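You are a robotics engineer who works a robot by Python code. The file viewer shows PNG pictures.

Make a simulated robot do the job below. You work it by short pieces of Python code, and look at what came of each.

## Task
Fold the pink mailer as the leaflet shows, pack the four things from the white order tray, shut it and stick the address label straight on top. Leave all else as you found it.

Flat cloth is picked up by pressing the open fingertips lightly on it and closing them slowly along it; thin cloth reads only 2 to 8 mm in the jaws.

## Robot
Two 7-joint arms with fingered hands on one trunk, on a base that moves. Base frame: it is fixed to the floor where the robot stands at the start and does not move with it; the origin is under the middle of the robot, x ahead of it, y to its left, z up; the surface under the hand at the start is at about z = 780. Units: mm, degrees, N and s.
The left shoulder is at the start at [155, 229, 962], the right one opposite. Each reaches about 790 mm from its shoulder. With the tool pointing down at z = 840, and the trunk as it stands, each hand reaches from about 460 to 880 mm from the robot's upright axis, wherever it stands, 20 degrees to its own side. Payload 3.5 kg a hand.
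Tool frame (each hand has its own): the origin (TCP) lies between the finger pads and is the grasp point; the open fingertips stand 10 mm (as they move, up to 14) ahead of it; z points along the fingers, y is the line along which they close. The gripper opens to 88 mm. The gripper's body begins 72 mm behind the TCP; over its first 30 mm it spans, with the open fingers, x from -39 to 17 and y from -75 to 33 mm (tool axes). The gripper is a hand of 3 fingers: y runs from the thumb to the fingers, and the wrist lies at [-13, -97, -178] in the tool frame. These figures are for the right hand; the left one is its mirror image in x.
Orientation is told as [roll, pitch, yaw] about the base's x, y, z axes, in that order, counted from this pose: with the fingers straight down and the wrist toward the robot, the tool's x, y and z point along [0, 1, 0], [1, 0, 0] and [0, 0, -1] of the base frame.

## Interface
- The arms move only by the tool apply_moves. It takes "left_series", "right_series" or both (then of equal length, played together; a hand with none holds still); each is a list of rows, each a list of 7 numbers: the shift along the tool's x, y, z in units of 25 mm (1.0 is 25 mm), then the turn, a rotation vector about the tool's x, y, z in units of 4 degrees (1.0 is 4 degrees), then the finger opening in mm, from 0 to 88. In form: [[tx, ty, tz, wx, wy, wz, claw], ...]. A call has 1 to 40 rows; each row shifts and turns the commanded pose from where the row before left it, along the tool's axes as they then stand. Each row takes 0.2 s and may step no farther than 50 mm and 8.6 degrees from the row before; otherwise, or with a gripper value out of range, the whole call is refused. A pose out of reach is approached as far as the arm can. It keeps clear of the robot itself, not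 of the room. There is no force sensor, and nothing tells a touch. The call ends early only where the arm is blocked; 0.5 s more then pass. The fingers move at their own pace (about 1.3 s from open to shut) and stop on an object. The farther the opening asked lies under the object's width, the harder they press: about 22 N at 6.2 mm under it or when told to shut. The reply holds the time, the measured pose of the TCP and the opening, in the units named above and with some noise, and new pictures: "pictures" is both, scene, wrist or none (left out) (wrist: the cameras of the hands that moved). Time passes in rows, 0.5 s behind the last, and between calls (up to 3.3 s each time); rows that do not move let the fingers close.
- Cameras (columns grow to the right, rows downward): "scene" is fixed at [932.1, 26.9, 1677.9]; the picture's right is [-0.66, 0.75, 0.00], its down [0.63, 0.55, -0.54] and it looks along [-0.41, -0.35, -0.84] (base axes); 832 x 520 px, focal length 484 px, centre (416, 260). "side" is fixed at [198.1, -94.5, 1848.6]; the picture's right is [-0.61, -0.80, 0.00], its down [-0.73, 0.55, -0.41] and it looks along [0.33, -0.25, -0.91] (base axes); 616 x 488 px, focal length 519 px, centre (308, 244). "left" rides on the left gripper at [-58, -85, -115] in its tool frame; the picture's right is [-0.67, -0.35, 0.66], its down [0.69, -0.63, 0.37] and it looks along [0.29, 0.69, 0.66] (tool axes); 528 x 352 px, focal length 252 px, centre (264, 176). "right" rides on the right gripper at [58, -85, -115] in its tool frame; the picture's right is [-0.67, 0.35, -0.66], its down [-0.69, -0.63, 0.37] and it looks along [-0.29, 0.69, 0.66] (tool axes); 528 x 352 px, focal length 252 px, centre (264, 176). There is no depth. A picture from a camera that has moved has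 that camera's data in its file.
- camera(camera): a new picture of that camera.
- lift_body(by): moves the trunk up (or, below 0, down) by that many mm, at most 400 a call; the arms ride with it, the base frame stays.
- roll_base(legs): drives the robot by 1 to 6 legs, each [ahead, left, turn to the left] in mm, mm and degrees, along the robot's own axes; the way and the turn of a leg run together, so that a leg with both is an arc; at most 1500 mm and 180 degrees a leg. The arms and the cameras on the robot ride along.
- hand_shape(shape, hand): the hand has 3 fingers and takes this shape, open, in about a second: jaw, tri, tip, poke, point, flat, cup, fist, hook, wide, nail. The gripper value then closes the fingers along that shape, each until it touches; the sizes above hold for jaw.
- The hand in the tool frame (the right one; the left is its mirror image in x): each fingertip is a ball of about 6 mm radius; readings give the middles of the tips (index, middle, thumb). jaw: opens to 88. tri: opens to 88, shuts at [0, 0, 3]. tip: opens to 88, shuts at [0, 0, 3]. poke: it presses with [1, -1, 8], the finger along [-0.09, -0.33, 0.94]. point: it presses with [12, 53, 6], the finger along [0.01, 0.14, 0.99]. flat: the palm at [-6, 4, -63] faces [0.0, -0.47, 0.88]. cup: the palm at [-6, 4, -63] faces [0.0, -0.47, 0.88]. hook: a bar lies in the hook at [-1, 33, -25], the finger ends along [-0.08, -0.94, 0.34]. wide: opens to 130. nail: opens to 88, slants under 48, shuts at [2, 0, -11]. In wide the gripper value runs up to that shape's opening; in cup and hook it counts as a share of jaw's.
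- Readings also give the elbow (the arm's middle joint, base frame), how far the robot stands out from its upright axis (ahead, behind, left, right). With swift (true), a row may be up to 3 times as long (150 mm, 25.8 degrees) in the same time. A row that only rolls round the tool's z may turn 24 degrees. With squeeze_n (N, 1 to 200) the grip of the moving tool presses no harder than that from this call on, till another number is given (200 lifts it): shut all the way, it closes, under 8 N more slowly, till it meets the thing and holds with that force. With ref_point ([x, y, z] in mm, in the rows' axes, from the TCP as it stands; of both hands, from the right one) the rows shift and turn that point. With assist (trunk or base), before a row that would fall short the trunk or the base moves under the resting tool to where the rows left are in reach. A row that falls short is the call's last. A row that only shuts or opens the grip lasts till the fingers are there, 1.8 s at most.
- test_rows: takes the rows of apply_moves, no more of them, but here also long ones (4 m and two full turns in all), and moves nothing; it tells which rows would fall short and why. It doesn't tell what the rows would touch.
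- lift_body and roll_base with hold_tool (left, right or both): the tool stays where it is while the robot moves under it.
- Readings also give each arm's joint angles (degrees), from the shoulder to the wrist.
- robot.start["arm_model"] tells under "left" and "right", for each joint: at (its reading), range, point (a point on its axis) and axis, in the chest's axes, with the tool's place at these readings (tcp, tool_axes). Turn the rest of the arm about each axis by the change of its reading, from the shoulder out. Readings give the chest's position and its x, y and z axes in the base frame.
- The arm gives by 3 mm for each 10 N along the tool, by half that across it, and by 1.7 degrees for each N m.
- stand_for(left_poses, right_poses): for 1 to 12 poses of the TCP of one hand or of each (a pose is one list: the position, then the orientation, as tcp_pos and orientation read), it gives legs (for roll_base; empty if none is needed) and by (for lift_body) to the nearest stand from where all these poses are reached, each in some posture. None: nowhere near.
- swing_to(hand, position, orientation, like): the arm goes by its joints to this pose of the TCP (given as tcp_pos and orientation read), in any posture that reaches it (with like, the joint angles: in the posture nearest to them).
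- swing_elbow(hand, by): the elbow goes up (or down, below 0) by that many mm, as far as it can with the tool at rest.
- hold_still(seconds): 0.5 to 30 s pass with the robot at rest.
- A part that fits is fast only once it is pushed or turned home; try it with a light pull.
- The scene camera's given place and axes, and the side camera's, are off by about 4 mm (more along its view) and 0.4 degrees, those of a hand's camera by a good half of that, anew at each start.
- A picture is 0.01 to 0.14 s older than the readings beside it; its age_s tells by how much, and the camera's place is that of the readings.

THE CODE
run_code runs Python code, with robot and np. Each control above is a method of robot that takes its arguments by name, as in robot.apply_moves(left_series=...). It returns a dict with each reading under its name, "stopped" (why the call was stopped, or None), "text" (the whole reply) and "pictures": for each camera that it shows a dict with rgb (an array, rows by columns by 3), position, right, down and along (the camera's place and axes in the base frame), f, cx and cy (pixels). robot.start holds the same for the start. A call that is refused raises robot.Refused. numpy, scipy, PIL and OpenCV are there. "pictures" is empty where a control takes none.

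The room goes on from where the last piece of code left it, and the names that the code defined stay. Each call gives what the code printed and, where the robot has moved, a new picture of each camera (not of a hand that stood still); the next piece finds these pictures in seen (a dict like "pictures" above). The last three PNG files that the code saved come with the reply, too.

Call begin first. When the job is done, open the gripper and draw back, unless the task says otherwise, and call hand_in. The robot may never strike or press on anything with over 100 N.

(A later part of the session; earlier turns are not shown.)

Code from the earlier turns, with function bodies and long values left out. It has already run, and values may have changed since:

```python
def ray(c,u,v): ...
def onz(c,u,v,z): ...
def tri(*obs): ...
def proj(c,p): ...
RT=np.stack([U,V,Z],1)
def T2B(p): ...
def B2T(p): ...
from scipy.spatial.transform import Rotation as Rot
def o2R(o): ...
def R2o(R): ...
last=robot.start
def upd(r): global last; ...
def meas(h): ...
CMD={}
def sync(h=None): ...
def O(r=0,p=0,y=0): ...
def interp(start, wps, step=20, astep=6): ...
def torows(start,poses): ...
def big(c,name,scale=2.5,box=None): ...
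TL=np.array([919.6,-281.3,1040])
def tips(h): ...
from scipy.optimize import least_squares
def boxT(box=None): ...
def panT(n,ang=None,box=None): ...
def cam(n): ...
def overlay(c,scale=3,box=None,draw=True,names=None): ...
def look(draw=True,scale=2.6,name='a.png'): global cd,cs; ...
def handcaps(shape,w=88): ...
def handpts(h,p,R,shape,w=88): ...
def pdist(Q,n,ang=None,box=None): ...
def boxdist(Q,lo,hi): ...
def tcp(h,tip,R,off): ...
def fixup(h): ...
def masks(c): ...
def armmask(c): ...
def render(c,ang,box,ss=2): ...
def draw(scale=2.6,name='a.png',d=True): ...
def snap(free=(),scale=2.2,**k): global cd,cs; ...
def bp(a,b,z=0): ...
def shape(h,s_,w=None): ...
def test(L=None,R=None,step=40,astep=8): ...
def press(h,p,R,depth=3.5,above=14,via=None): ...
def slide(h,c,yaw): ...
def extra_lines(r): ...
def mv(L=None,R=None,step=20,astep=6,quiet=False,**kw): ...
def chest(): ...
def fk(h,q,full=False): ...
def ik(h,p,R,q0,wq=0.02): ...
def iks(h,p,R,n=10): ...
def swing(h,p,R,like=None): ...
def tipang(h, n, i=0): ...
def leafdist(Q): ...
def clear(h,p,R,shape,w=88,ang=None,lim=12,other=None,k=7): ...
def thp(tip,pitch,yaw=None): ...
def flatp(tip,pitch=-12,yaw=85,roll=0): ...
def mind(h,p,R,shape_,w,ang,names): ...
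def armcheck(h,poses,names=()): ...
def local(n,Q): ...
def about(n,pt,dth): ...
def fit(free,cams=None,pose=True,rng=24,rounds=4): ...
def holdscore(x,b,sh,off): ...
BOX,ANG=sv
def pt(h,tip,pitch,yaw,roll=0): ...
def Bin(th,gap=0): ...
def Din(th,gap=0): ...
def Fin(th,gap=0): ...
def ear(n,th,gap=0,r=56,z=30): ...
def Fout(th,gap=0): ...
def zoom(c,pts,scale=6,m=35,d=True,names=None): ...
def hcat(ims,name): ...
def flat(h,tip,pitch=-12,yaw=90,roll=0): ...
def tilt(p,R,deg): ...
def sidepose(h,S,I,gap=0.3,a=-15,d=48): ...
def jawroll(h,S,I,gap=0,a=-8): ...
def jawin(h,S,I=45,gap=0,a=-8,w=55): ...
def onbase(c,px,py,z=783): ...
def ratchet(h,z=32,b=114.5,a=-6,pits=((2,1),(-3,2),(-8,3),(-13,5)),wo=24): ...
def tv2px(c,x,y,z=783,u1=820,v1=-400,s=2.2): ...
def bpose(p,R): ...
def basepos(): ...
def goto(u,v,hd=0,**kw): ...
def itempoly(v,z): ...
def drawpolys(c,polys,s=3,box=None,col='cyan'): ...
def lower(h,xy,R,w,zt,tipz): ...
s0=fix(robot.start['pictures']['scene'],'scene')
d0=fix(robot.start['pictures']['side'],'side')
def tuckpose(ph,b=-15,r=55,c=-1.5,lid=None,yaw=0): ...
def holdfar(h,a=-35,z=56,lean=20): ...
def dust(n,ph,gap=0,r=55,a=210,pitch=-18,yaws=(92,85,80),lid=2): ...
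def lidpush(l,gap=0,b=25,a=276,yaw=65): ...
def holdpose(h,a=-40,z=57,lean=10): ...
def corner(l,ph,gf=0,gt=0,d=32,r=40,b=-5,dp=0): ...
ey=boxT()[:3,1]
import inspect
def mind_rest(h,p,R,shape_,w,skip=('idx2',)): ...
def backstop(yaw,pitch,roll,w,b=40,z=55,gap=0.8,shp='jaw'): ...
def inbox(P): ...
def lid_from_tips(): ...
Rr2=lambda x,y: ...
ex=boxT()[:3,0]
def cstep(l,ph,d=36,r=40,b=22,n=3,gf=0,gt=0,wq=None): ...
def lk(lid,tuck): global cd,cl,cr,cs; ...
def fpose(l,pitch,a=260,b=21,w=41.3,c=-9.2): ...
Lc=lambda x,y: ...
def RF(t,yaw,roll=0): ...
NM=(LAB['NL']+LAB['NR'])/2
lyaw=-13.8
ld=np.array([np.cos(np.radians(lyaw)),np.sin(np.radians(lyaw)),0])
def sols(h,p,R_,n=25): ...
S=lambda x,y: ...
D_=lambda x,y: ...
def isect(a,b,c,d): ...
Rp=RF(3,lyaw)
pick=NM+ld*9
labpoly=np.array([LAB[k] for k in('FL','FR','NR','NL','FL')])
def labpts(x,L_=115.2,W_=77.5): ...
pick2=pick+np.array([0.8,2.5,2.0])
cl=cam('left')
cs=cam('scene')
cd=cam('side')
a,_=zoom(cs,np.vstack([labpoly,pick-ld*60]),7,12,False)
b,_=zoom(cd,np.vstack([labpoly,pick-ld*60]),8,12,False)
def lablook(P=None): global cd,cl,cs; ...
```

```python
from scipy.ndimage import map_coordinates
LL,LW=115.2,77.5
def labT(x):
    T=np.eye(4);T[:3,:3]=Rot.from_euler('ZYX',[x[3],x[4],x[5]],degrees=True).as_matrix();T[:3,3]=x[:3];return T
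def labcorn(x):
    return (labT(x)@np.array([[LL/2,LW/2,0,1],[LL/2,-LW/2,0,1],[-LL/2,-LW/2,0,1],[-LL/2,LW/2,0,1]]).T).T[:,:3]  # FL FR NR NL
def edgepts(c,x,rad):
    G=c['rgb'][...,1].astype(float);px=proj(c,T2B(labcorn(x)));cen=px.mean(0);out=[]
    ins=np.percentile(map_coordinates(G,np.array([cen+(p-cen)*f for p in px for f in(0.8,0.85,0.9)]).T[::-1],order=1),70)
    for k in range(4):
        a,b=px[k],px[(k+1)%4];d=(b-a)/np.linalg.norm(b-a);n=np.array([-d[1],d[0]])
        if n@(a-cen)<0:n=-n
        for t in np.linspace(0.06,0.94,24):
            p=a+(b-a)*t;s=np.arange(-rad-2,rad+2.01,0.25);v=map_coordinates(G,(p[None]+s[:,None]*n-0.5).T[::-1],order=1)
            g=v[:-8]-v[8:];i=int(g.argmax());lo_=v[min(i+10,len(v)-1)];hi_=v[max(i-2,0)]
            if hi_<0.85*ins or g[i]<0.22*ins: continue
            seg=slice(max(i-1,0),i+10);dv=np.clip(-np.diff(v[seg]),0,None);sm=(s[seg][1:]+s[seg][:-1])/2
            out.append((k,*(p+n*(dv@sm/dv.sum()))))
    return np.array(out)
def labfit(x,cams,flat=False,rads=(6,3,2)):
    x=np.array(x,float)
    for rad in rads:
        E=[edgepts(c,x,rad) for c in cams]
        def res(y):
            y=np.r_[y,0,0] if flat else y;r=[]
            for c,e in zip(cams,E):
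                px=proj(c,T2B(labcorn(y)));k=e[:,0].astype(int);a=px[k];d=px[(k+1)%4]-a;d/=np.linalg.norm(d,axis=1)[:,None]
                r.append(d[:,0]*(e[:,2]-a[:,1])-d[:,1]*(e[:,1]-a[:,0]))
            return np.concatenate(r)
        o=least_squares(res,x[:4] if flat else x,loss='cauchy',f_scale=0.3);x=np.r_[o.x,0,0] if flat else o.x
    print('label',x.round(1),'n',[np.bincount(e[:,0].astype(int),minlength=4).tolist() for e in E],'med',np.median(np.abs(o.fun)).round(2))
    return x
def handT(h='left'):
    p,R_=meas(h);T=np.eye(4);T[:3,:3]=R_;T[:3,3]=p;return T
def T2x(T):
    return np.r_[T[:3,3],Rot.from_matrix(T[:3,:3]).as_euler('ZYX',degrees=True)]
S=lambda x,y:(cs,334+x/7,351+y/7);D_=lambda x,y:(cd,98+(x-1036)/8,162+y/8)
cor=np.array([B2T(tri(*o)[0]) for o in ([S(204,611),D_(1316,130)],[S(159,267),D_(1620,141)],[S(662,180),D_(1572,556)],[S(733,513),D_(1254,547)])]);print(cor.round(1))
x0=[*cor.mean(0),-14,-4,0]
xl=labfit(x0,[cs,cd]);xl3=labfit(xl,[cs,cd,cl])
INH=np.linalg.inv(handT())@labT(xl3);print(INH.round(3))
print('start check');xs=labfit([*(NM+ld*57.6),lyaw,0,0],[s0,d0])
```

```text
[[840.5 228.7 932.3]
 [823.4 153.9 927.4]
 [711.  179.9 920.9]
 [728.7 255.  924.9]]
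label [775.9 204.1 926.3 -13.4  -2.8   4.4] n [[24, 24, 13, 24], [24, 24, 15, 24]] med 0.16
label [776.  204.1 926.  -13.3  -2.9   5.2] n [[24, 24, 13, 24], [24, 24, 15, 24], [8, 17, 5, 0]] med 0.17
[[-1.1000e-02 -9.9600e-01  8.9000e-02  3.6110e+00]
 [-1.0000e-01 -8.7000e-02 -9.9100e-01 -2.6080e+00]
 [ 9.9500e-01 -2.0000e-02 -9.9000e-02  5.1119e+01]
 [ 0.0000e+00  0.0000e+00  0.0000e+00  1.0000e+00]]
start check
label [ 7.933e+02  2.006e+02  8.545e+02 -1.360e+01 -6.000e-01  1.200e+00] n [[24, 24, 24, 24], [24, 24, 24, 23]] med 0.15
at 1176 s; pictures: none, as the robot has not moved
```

```python
ZL=856.3;LYAW=2.4;LC=np.array([534.5,38.1])
def lidp(a,b,z=0):
    c,s=np.cos(np.radians(LYAW)),np.sin(np.radians(LYAW));return np.array([LC[0]+c*a-s*b,LC[1]+s*a+c*b,ZL+z])
def inlid(P):
    c,s=np.cos(np.radians(LYAW)),np.sin(np.radians(LYAW));d=np.atleast_2d(P)-[*LC,ZL]
    return np.c_[c*d[:,0]+s*d[:,1],-s*d[:,0]+c*d[:,1],d[:,2]].round(1)
def labtarget(h,slope=13,a=57.1,b=-21.5):
    T=labT([0,0,0,LYAW,slope,0]);T[:3,3]=lidp(a,b,h)-T[:3,0]*LL/2;return T
def handfor(T):
    H=T@np.linalg.inv(INH);return H[:3,3],H[:3,:3]
BOX['c'][:2]=[534.3,38.1];BOX['yaw']=2.4;ANG.update(lid=90,B=90,F=89)
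for s in(11,13,15):
    p,R_=handfor(labtarget(0.3,s));print(s,inlid(p),np.degrees(np.arcsin(-R_[2,2])).round(1),clear('left',p,R_,'jaw',0,lim=12),'|',clear('left',p,R_,'jaw',8,lim=12))
pP,RP=handfor(labtarget(0.3,13))
Rh=O(0,0,LYAW+84)
ph_=lidp(46,-21.5,2.6+6.2+3)
print(clear('right',ph_,Rh,'jaw',36,other=('left',pP,RP,'jaw',0),lim=20))
N,Q,Rr=handpts('right',ph_,Rh,'jaw',36)
for n in('idx2','mid2','thb2'): print(n,inlid(Q[N==n][-1]))
L=[(np.array([640,150,965.]),CMD['left'][1],0),(pP+[20,20,70],RP,0),(pP+[0,0,25],RP,0),(pP,RP,0),(pP+[-30,0,0],RP,0),(pP+[-35,20,60],RP,0)]
test(L=L);armcheck('left',[(a,b) for a,b,c in L],['lid','F','SL'])
test(R=[(ph_+[0,-60,80],Rh,36),(ph_,Rh,36)]);armcheck('right',[(ph_+[0,-60,80],Rh),(ph_,Rh)],['lid','SR'])
```

```text
11 [[-49.2 -17.1  23.2]] 16.7 lid/mid0:5.0 lid/mid1:5.7 tuck/mid0:5.7 F/mid0:5.8 tuck/mid1:6.7 F/mid1:6.8 lid/idx2:8.4 | lid/mid1:3.4 F/mid0:4.0 lid/mid0:4.1 tuck/mid0:4.4 lid/idx2:4.6 tuck/mid1:4.7 F/mid1:5.0
13 [[-48.3 -17.1  26.9]] 18.7 lid/mid0:9.1 tuck/mid0:10.0 lid/mid1:10.1 F/mid0:10.5 tuck/mid1:11.0 F/mid1:11.5 | lid/mid0:7.8 lid/mid1:7.9 lid/idx2:8.3 tuck/mid0:8.5 F/mid0:8.7 tuck/mid1:9.3 lid/mid2:9.4
15 [[-47.3 -17.1  30.5]] 20.7  | lid/mid0:11.9 lid/idx2:12.0
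lid/mid2:1.1 lid/idx2:1.6 lid/thb2:2.1 B/mid2:12.0 lid/idx1:13.6 lid/mid1:13.6 lid/thb1:15.1
idx2 [[43.6  3.1  9.3]]
mid2 [[57.5  1.6  8.8]]
thb2 [[ 43.5 -45.6  10.3]]
14 rows: ['every row is in reach']
left keep worst (157, 'F', 3) elbow z [1023, 1136, 1111, 1092, 1104, 1154]
left mid worst (157, 'F', 3) elbow z [1034, 1151, 1136, 1121, 1141, 1195]
10 rows: ['every row is in reach']
right keep worst (45, 'table', 1) elbow z [934, 880]
right mid worst (107, 'table', 1) elbow z [973, 945]
at 1176 s; pictures: scene, side
```

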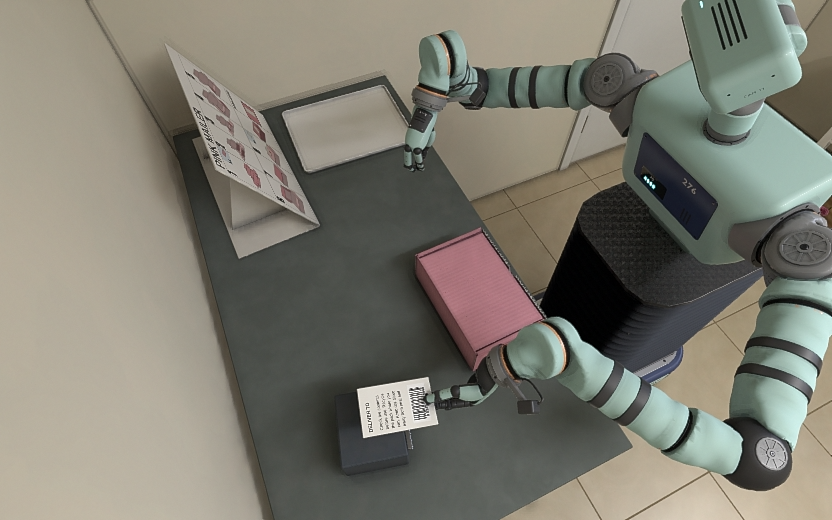

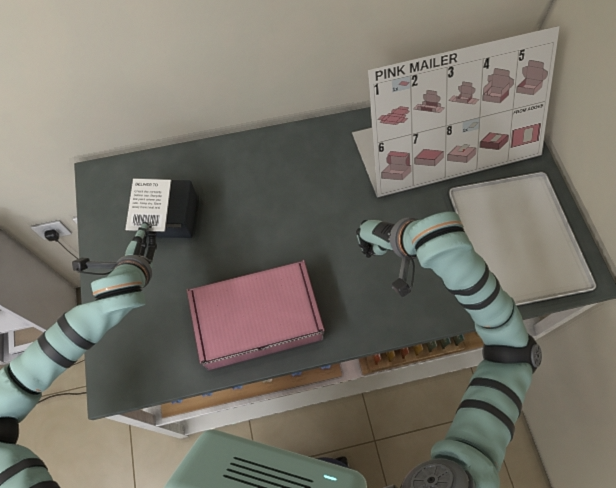

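```python
r=upd(robot.swing_elbow(hand='right',by=160));print(B2T(last['right_elbow']).round(),extra_lines(r))
SL_=11
pP,RP=handfor(labtarget(0.3,SL_))
mv(L=[(np.array([640,150,965.]),CMD['left'][1],0),(pP+[20,20,70],RP,0),(pP+[0,0,25],RP,0)],step=15,astep=4)
def labmeas(show=True):
    global cs,cd,cl,xl,INH
    cs=cam('scene');cd=cam('side');cl=cam('left')
    xl=labfit(T2x(handT()@INH),[cs,cd]);INH=np.linalg.inv(handT())@labT(xl)
    print('corners FL FR NR NL',inlid(labcorn(xl)).tolist(),'in hand',T2x(INH)[:3].round(1),INH[:3,0].round(3),INH[:3,1].round(3))
    if show:
        P=np.array([lidp(a,b,0) for a in(-85,85) for b in(-122,122)]);ims=[]
        for c in(cs,cd):
            _,bx=zoom(c,P,6,8,False);ims.append(drawpolys(c,[np.vstack([labcorn(xl),labcorn(xl)[:1]]),[lidp(57.1,17.2),lidp(57.1,-60.2),lidp(-58.1,-60.2),lidp(-58.1,17.2),lidp(57.1,17.2)]],6,bx))
        hcat(ims,'a.png');big(cl,'b.png',2.4)
labmeas()
```

```text
[ 269. -441. 1110.] []
left at [484.2  19.2 906.2] [  17.7   72.5 -160.7] err [-1.9  0.2  1.7] w 2.3 q [105, 24, -77, 120, 99, -125, -17]
label [530.3  19.1 896.    1.8  12.   -0.9] n [[24, 24, 3, 24], [24, 24, 6, 24]] med 0.11
corners FL FR NR NL [[51.6, 19.4, 27.1], [51.0, -58.1, 28.3], [-61.6, -56.9, 52.3], [-61.1, 20.5, 51.0]] in hand [ 1.  -3.3 47.1] [-0.009 -0.082  0.997] [-0.997 -0.074 -0.015]
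at 1184 s; pictures: scene, left, side, a.png, b.png
```

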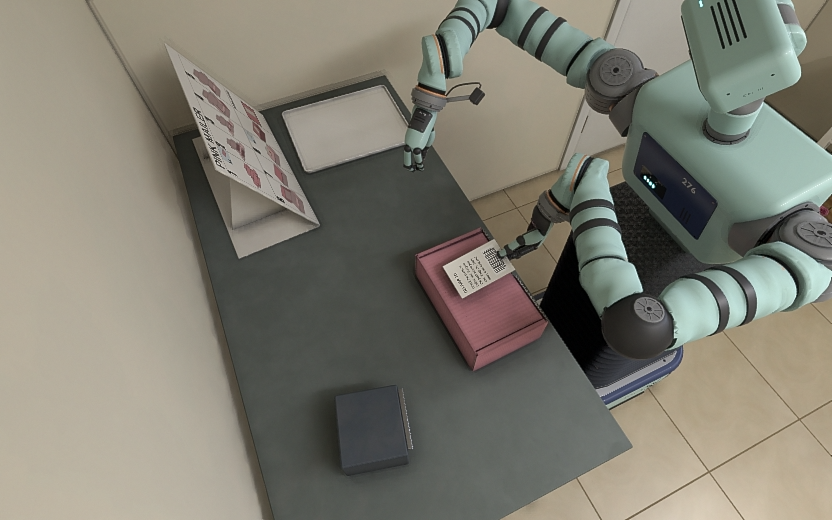

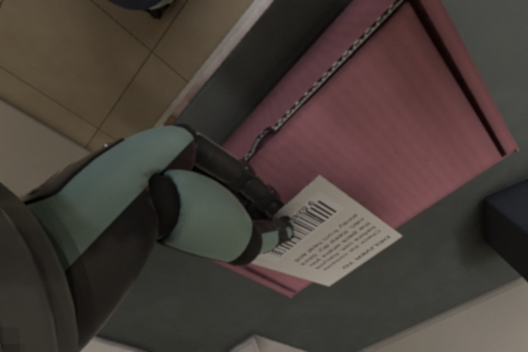

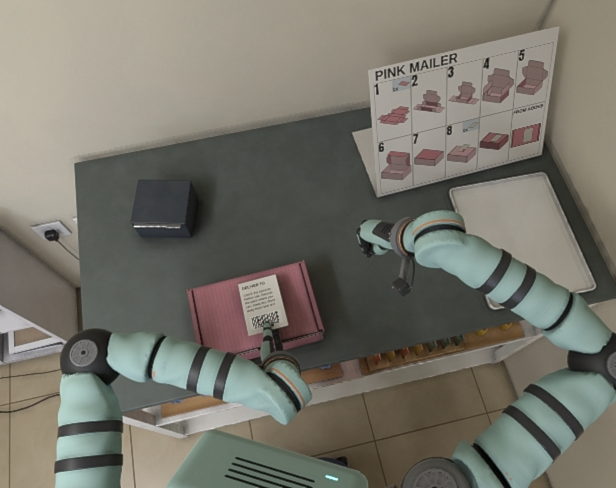

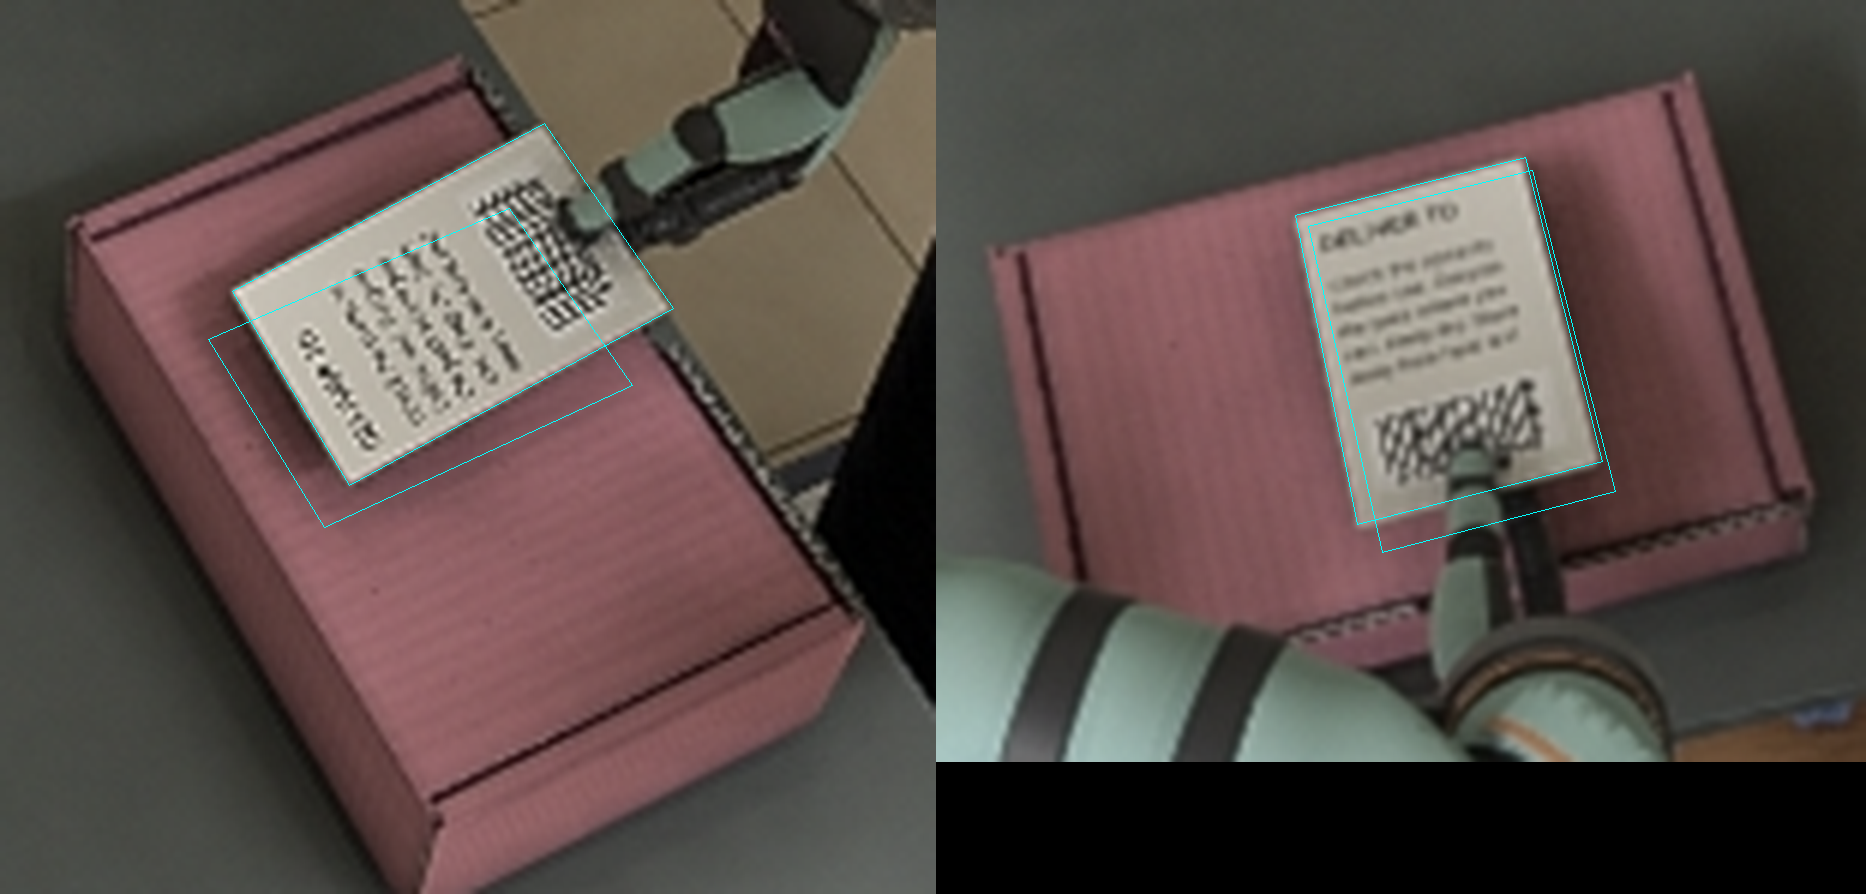

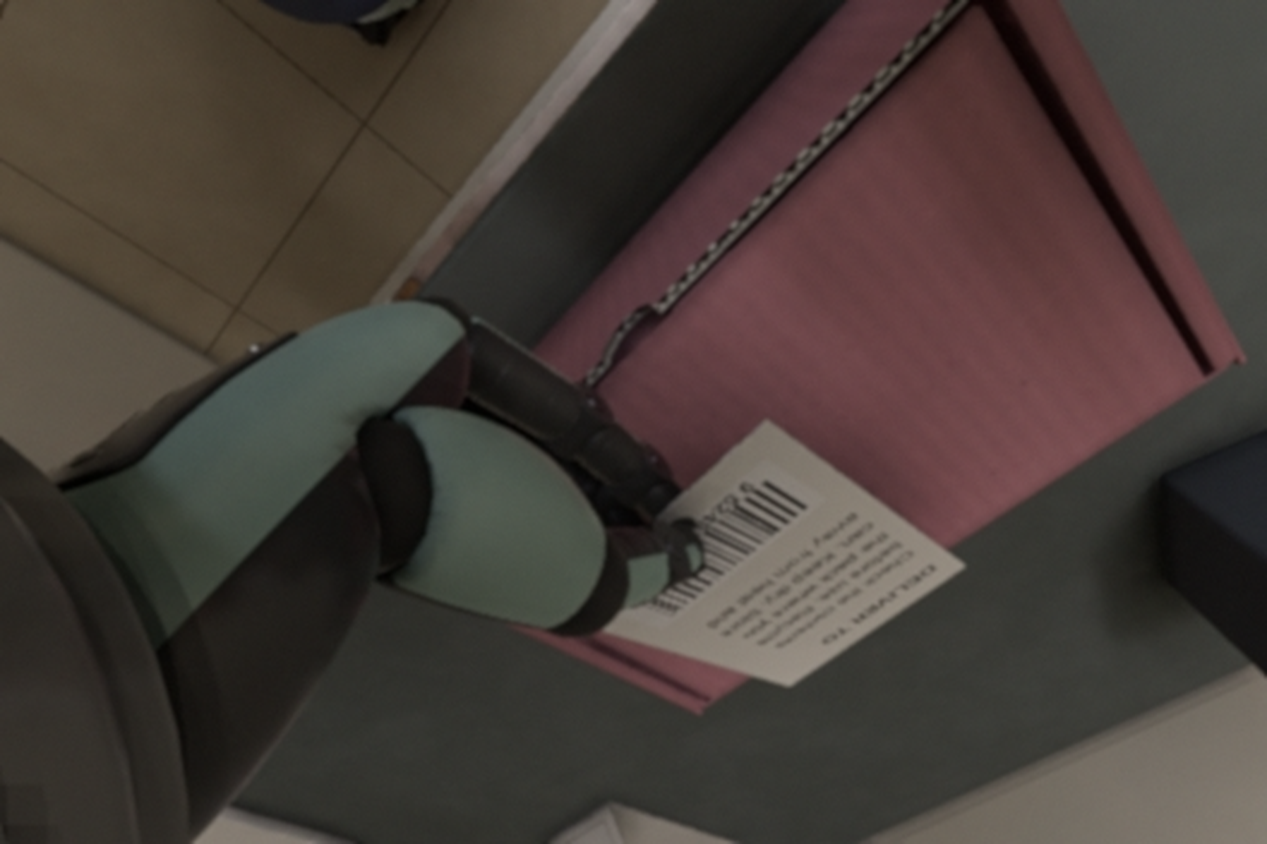

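```python
fixup('left')
p,R_=handfor(labtarget(6,SL_))
mv(L=[(p+[0,0,10],R_,0,2),(p,R_,0,3)],step=6,astep=2)
labmeas()
print(inlid(tips('left')))
```

```text
left at [488.5  17.4 883. ] [  15.1   73.2 -162.6] err [-1.2  1.2  0.2] w 1.3 q [102, 22, -79, 117, 95, -125, -18]
label [537.   17.  874.4   1.4  10.3  -9.9] n [[24, 24, 7, 24], [24, 24, 11, 24]] med 0.12
corners FL FR NR NL [[57.8, 16.0, 1.2], [58.8, -60.4, 14.3], [-54.5, -58.4, 35.0], [-55.6, 18.0, 21.9]] in hand [ 2.3 -5.1 48.9] [ 0.012 -0.102  0.995] [-0.996  0.092  0.022]
[[-45.9 -14.1  22.3]
 [-45.9 -27.7  23.9]
 [-43.5 -16.7  30.6]]
at 1185 s; pictures: scene, left, side, a.png, b.png
```

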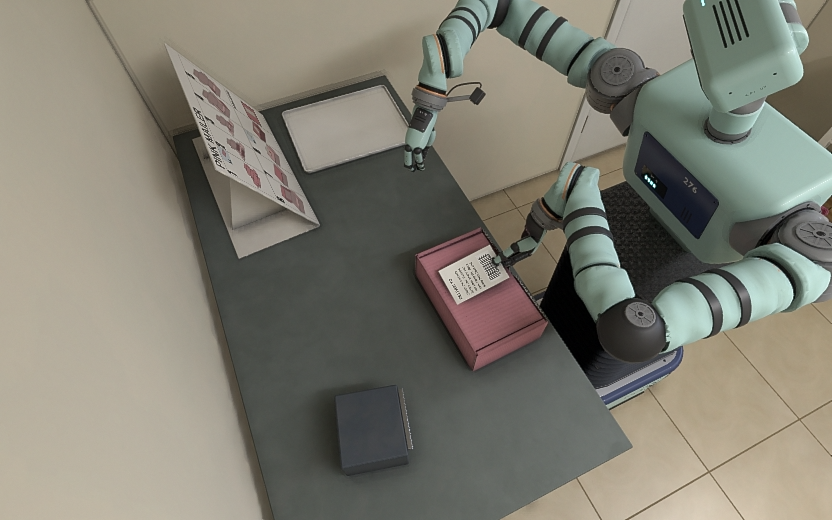

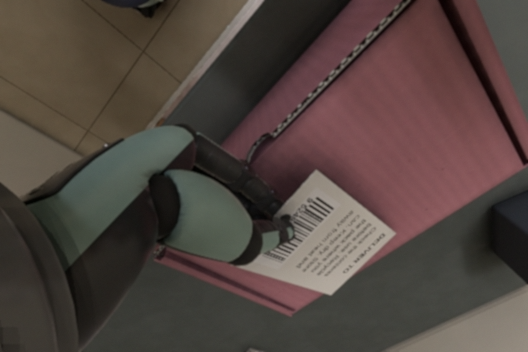

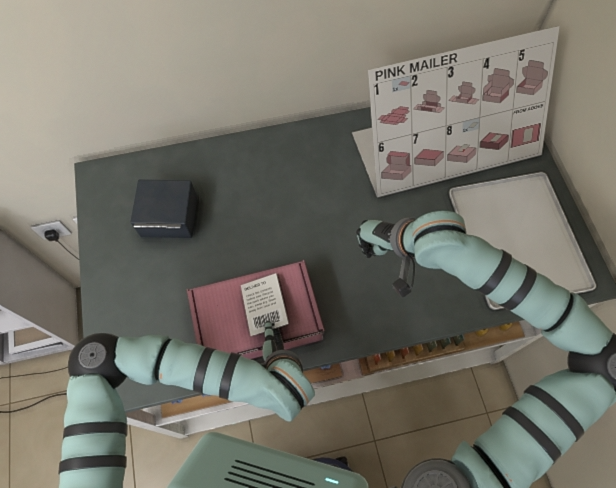

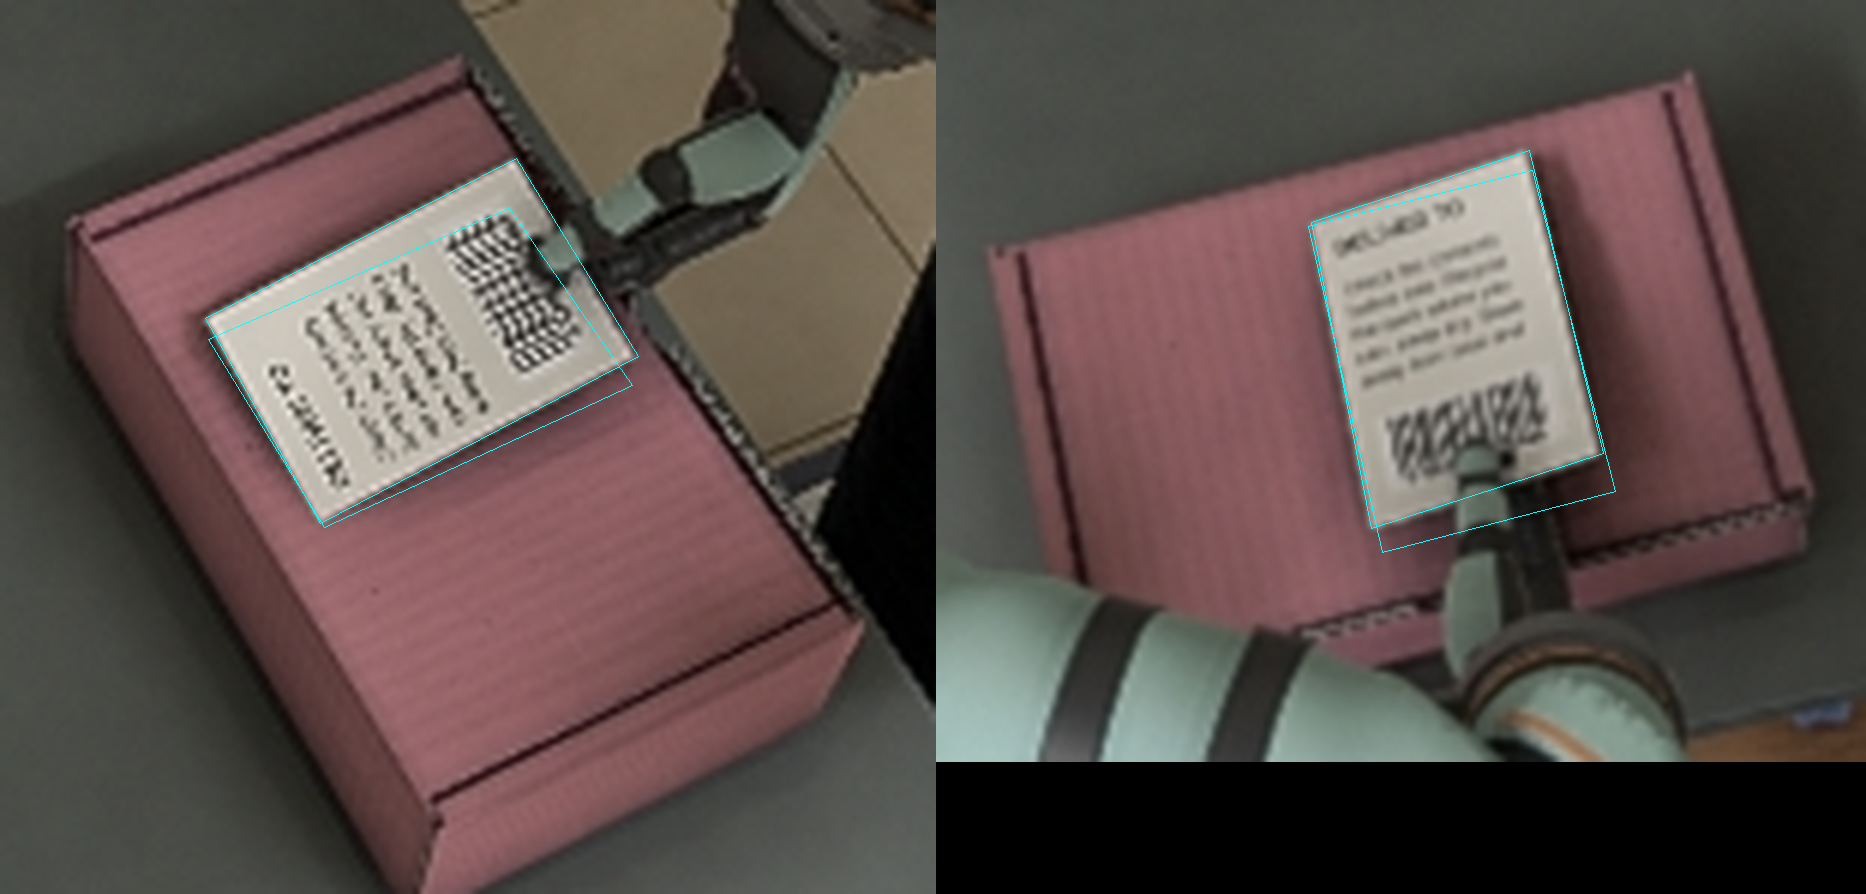

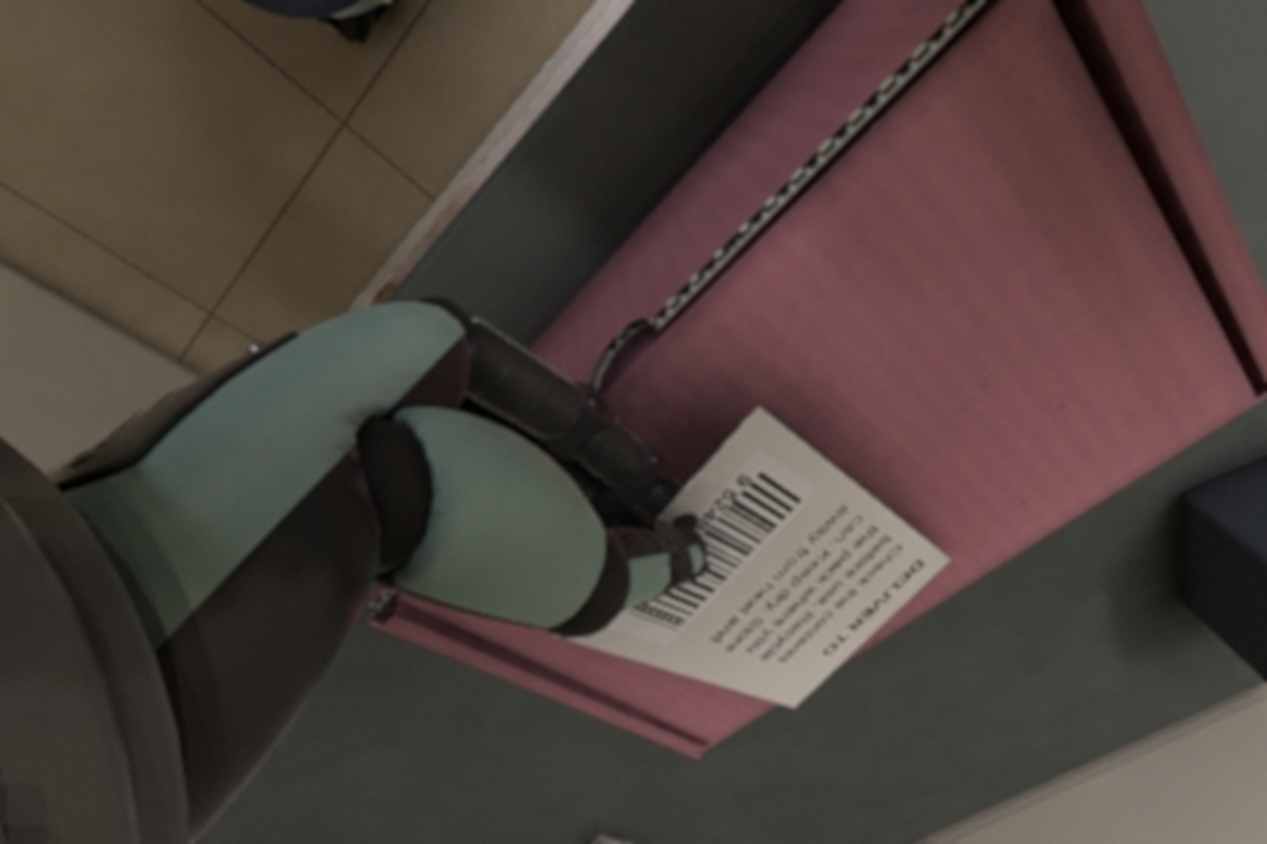

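```python
print(last['left_fingertips'])
fixup('left')
p,R_=handfor(labtarget(1.5,11.5))
print(inlid(p),clear('left',p,R_,'jaw',0,lim=12))
p0,R0,_=CMD['left']
Rm=Rot.from_rotvec(Rot.from_matrix(R_@R0.T).as_rotvec()*0.5).as_matrix()@R0
mv(L=[((p+p0)/2,Rm,0,4)],step=6,astep=2)
labmeas();print(last['left_fingertips'])
```

```text
[[-4.9, 3.6, 2.0], [8.7, 3.1, 1.8], [-1.7, -4.8, 2.1]]
[[-47.6 -19.8  22.8]] lid/mid0:2.9 tuck/mid0:3.6 lid/mid1:3.9 F/mid0:4.0 tuck/mid1:4.6 F/mid1:5.0 lid/mid2:7.5
left at [488.5  15.6 883.1] [  -1.4   73.3 -178.7] err [ 0.3 -1.2  2. ] w 0.8 q [104, 21, -80, 115, 99, -126, -19]
label [ 490.2   13.6  840.6 -224.2   93.7  -47.4] n [[10, 6, 12, 9], [0, 13, 7, 7]] med 0.26
corners FL FR NR NL [[-42.2, -64.1, -71.3], [-43.2, 13.4, -75.0], [-48.3, 18.7, 40.0], [-47.3, -58.7, 43.7]] in hand [-1.4  1.9 42.5] [-0.031  0.05   0.998] [-0.997 -0.077 -0.027]
[[-4.9, 3.6, 2.0], [8.7, 3.1, 1.8], [-1.7, -4.8, 2.1]]
at 1187 s; pictures: scene, left, side, a.png, b.png
```

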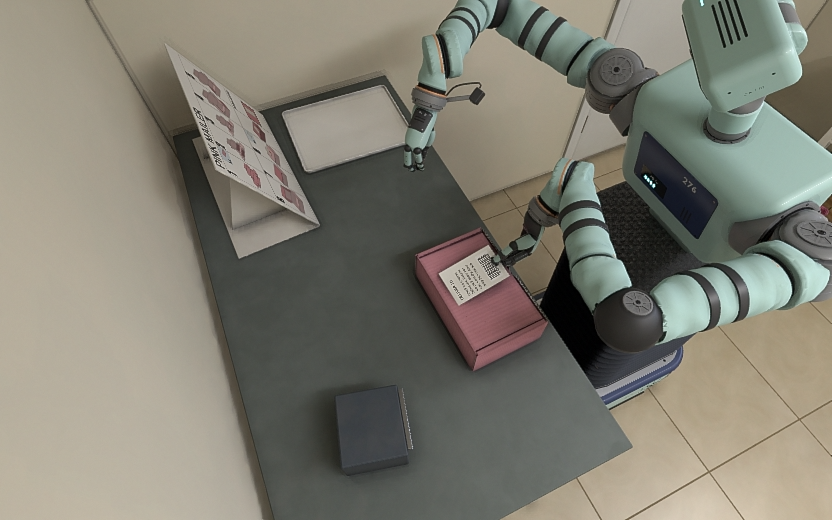

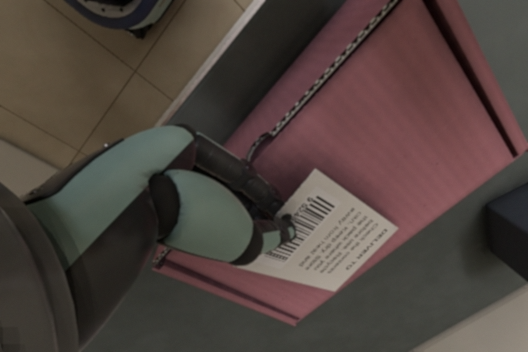

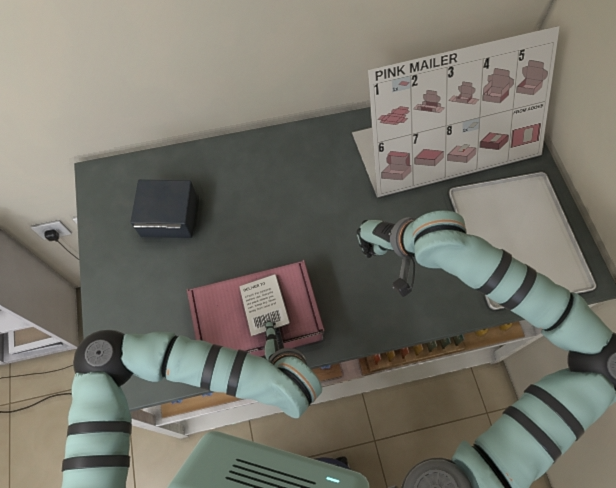

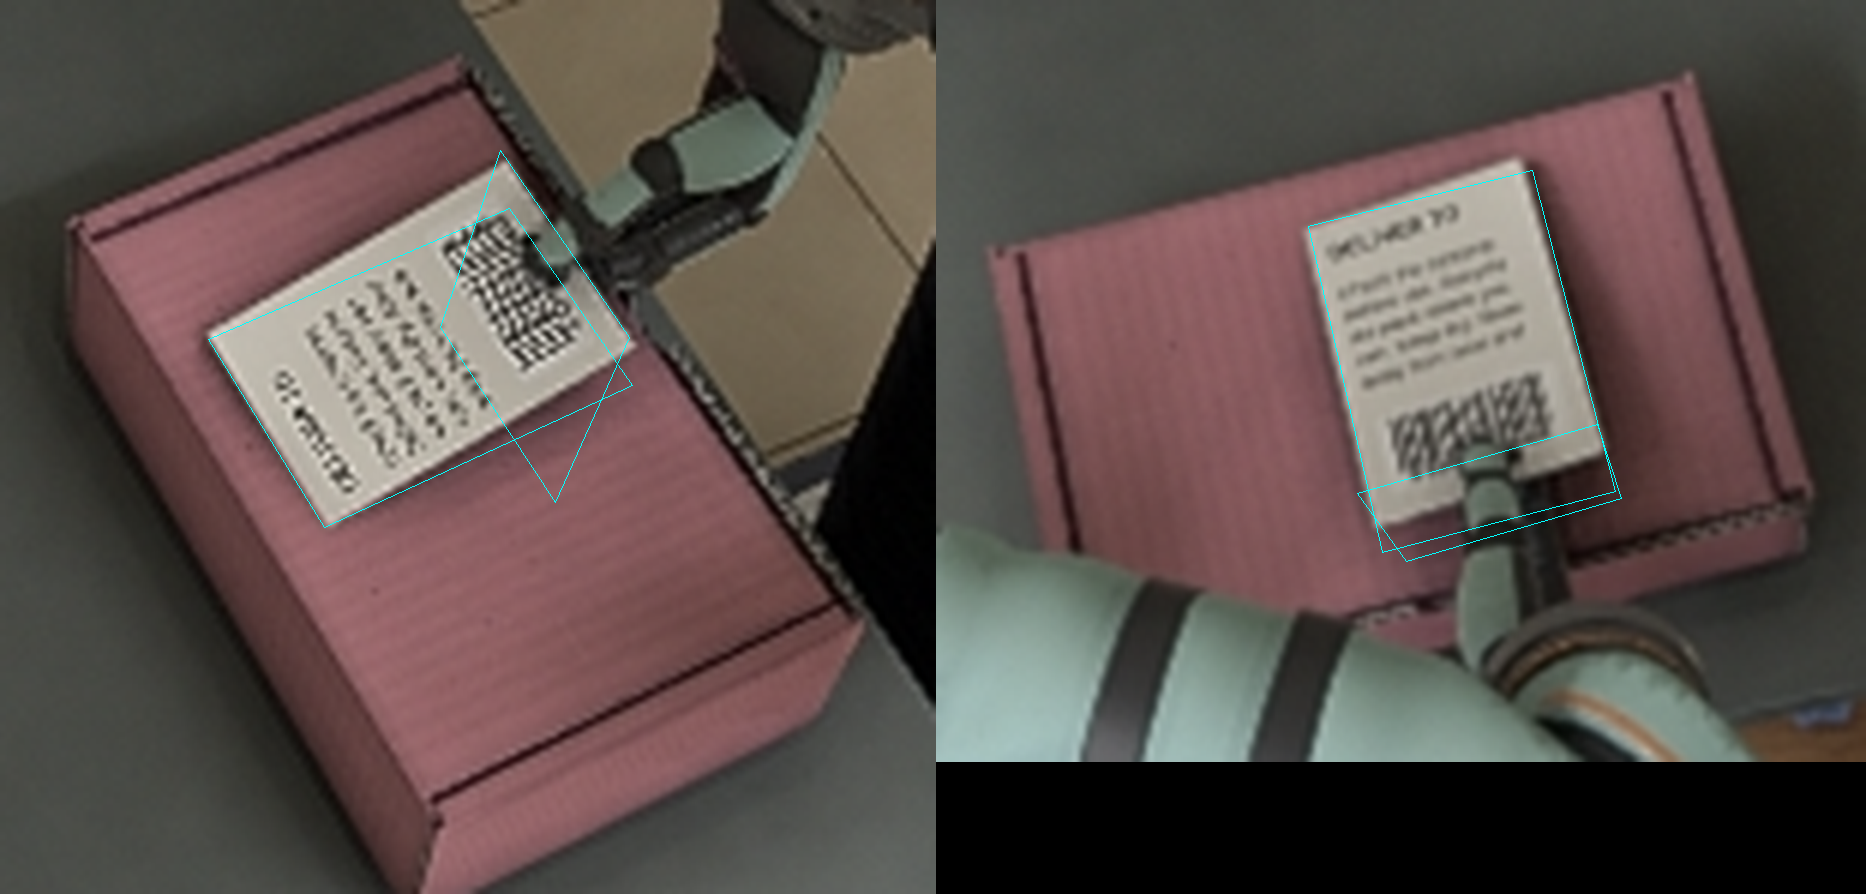

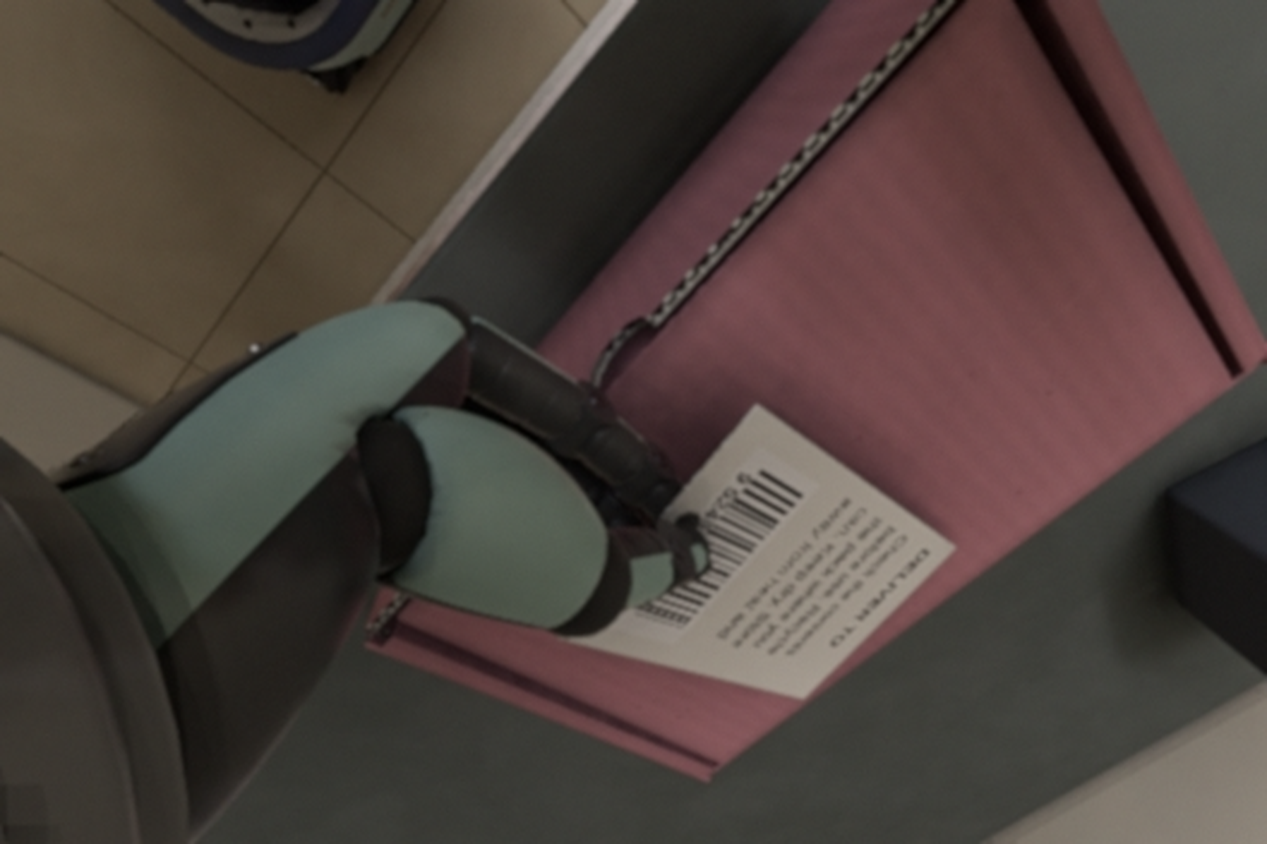

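```python
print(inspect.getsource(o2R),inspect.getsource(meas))
R0=np.array([[0,1,0],[1,0,0],[0,0,-1.]])
import types,builtins
used=set()
def names(co):
    s=set(co.co_names)
    for c in co.co_consts:
        if isinstance(c,types.CodeType): s|=names(c)
    return s
for f in [mv,test,interp,torows,upd,meas,sync,fixup,tips,cam,tri,proj,T2B,B2T,O,o2R,R2o,fk,ik,armcheck,clear,handpts,handcaps,pdist,panT,boxT,shape,swing,goto,extra_lines,zoom,overlay,leafdist,boxdist,onz,ray,basepos]:
    used|={n for n in names(f.__code__) if n in globals() and not callable(globals()[n]) and not isinstance(globals()[n],types.ModuleType)}
print(used)
print(meas('left')[1].round(3),CMD['left'][1].round(3))
xl=labfit([537,17,872,3,12,-5],[cs,cd]);INH=np.linalg.inv(handT())@labT(xl)
print(inlid(labcorn(xl)).tolist(),INH.round(3))
```

```text
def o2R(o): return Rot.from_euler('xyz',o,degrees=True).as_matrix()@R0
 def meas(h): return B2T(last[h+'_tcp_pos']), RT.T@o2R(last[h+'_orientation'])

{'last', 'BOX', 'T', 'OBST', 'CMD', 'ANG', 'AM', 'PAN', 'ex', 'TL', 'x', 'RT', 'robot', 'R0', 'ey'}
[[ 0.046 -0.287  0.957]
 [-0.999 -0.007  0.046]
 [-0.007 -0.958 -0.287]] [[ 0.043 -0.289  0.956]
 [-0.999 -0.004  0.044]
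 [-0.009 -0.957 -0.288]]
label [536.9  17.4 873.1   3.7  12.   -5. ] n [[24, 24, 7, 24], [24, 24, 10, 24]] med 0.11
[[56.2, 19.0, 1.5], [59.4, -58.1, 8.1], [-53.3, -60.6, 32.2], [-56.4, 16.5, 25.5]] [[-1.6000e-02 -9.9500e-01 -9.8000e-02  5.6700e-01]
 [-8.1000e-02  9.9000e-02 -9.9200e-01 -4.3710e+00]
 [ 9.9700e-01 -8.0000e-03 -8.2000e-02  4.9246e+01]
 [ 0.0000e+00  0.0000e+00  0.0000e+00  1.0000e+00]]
at 1187 s; pictures: none, as the robot has not moved
```

```python
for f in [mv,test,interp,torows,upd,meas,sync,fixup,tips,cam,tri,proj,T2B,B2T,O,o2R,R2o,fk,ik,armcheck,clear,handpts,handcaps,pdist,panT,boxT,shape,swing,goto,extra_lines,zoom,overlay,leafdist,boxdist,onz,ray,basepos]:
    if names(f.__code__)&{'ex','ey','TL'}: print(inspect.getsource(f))
print(ex,ey,TL);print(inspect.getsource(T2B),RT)
```

```text
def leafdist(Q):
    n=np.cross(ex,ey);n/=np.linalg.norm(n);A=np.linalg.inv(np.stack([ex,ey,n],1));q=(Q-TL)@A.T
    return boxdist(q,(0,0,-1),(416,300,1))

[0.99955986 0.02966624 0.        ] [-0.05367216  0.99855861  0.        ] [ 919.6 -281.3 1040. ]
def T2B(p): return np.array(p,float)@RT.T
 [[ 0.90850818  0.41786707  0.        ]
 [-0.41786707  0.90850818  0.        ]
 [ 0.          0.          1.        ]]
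at 1187 s; pictures: none, as the robot has not moved
```

```python
def leafdist(Q): return boxdist(Q,(745,-720,780),(1000,-265,1045))
fixup('left')
p,R_=handfor(labtarget(1.5,12))
print(inlid(p),clear('left',p,R_,'jaw',0,lim=12))
mv(L=[(p,R_,0,4)],step=6,astep=2)
labmeas();print(last['left_fingertips'])
```

```text
[[-47.6 -20.1  23.5]] lid/mid0:3.3 tuck/mid0:4.1 lid/mid1:4.3 F/mid0:4.5 tuck/mid1:5.1 F/mid1:5.5 lid/mid2:8.1
left at [486.8  17.1 881.5] [-16.2  72.2 164.9] err [-1.   1.1  1.7] w 0.2 q [105, 20, -81, 114, 102, -128, -22]
label [ 5.359e+02  1.580e+01  8.748e+02  5.000e-01  7.800e+00 -1.670e+01] n [[24, 23, 6, 24], [24, 24, 10, 24]] med 0.11
corners FL FR NR NL [[57.2, 13.0, -0.4], [57.8, -61.3, 21.6], [-56.3, -57.6, 37.4], [-56.9, 16.7, 15.4]] in hand [ 2.1 -8.2 48.8] [ 0.009 -0.162  0.987] [-0.93   0.361  0.067]
[[-5.2, 5.1, 2.6], [9.8, -0.3, 1.6], [-1.1, -5.6, 1.9]]
at 1188 s; pictures: scene, left, side, a.png, b.png
```

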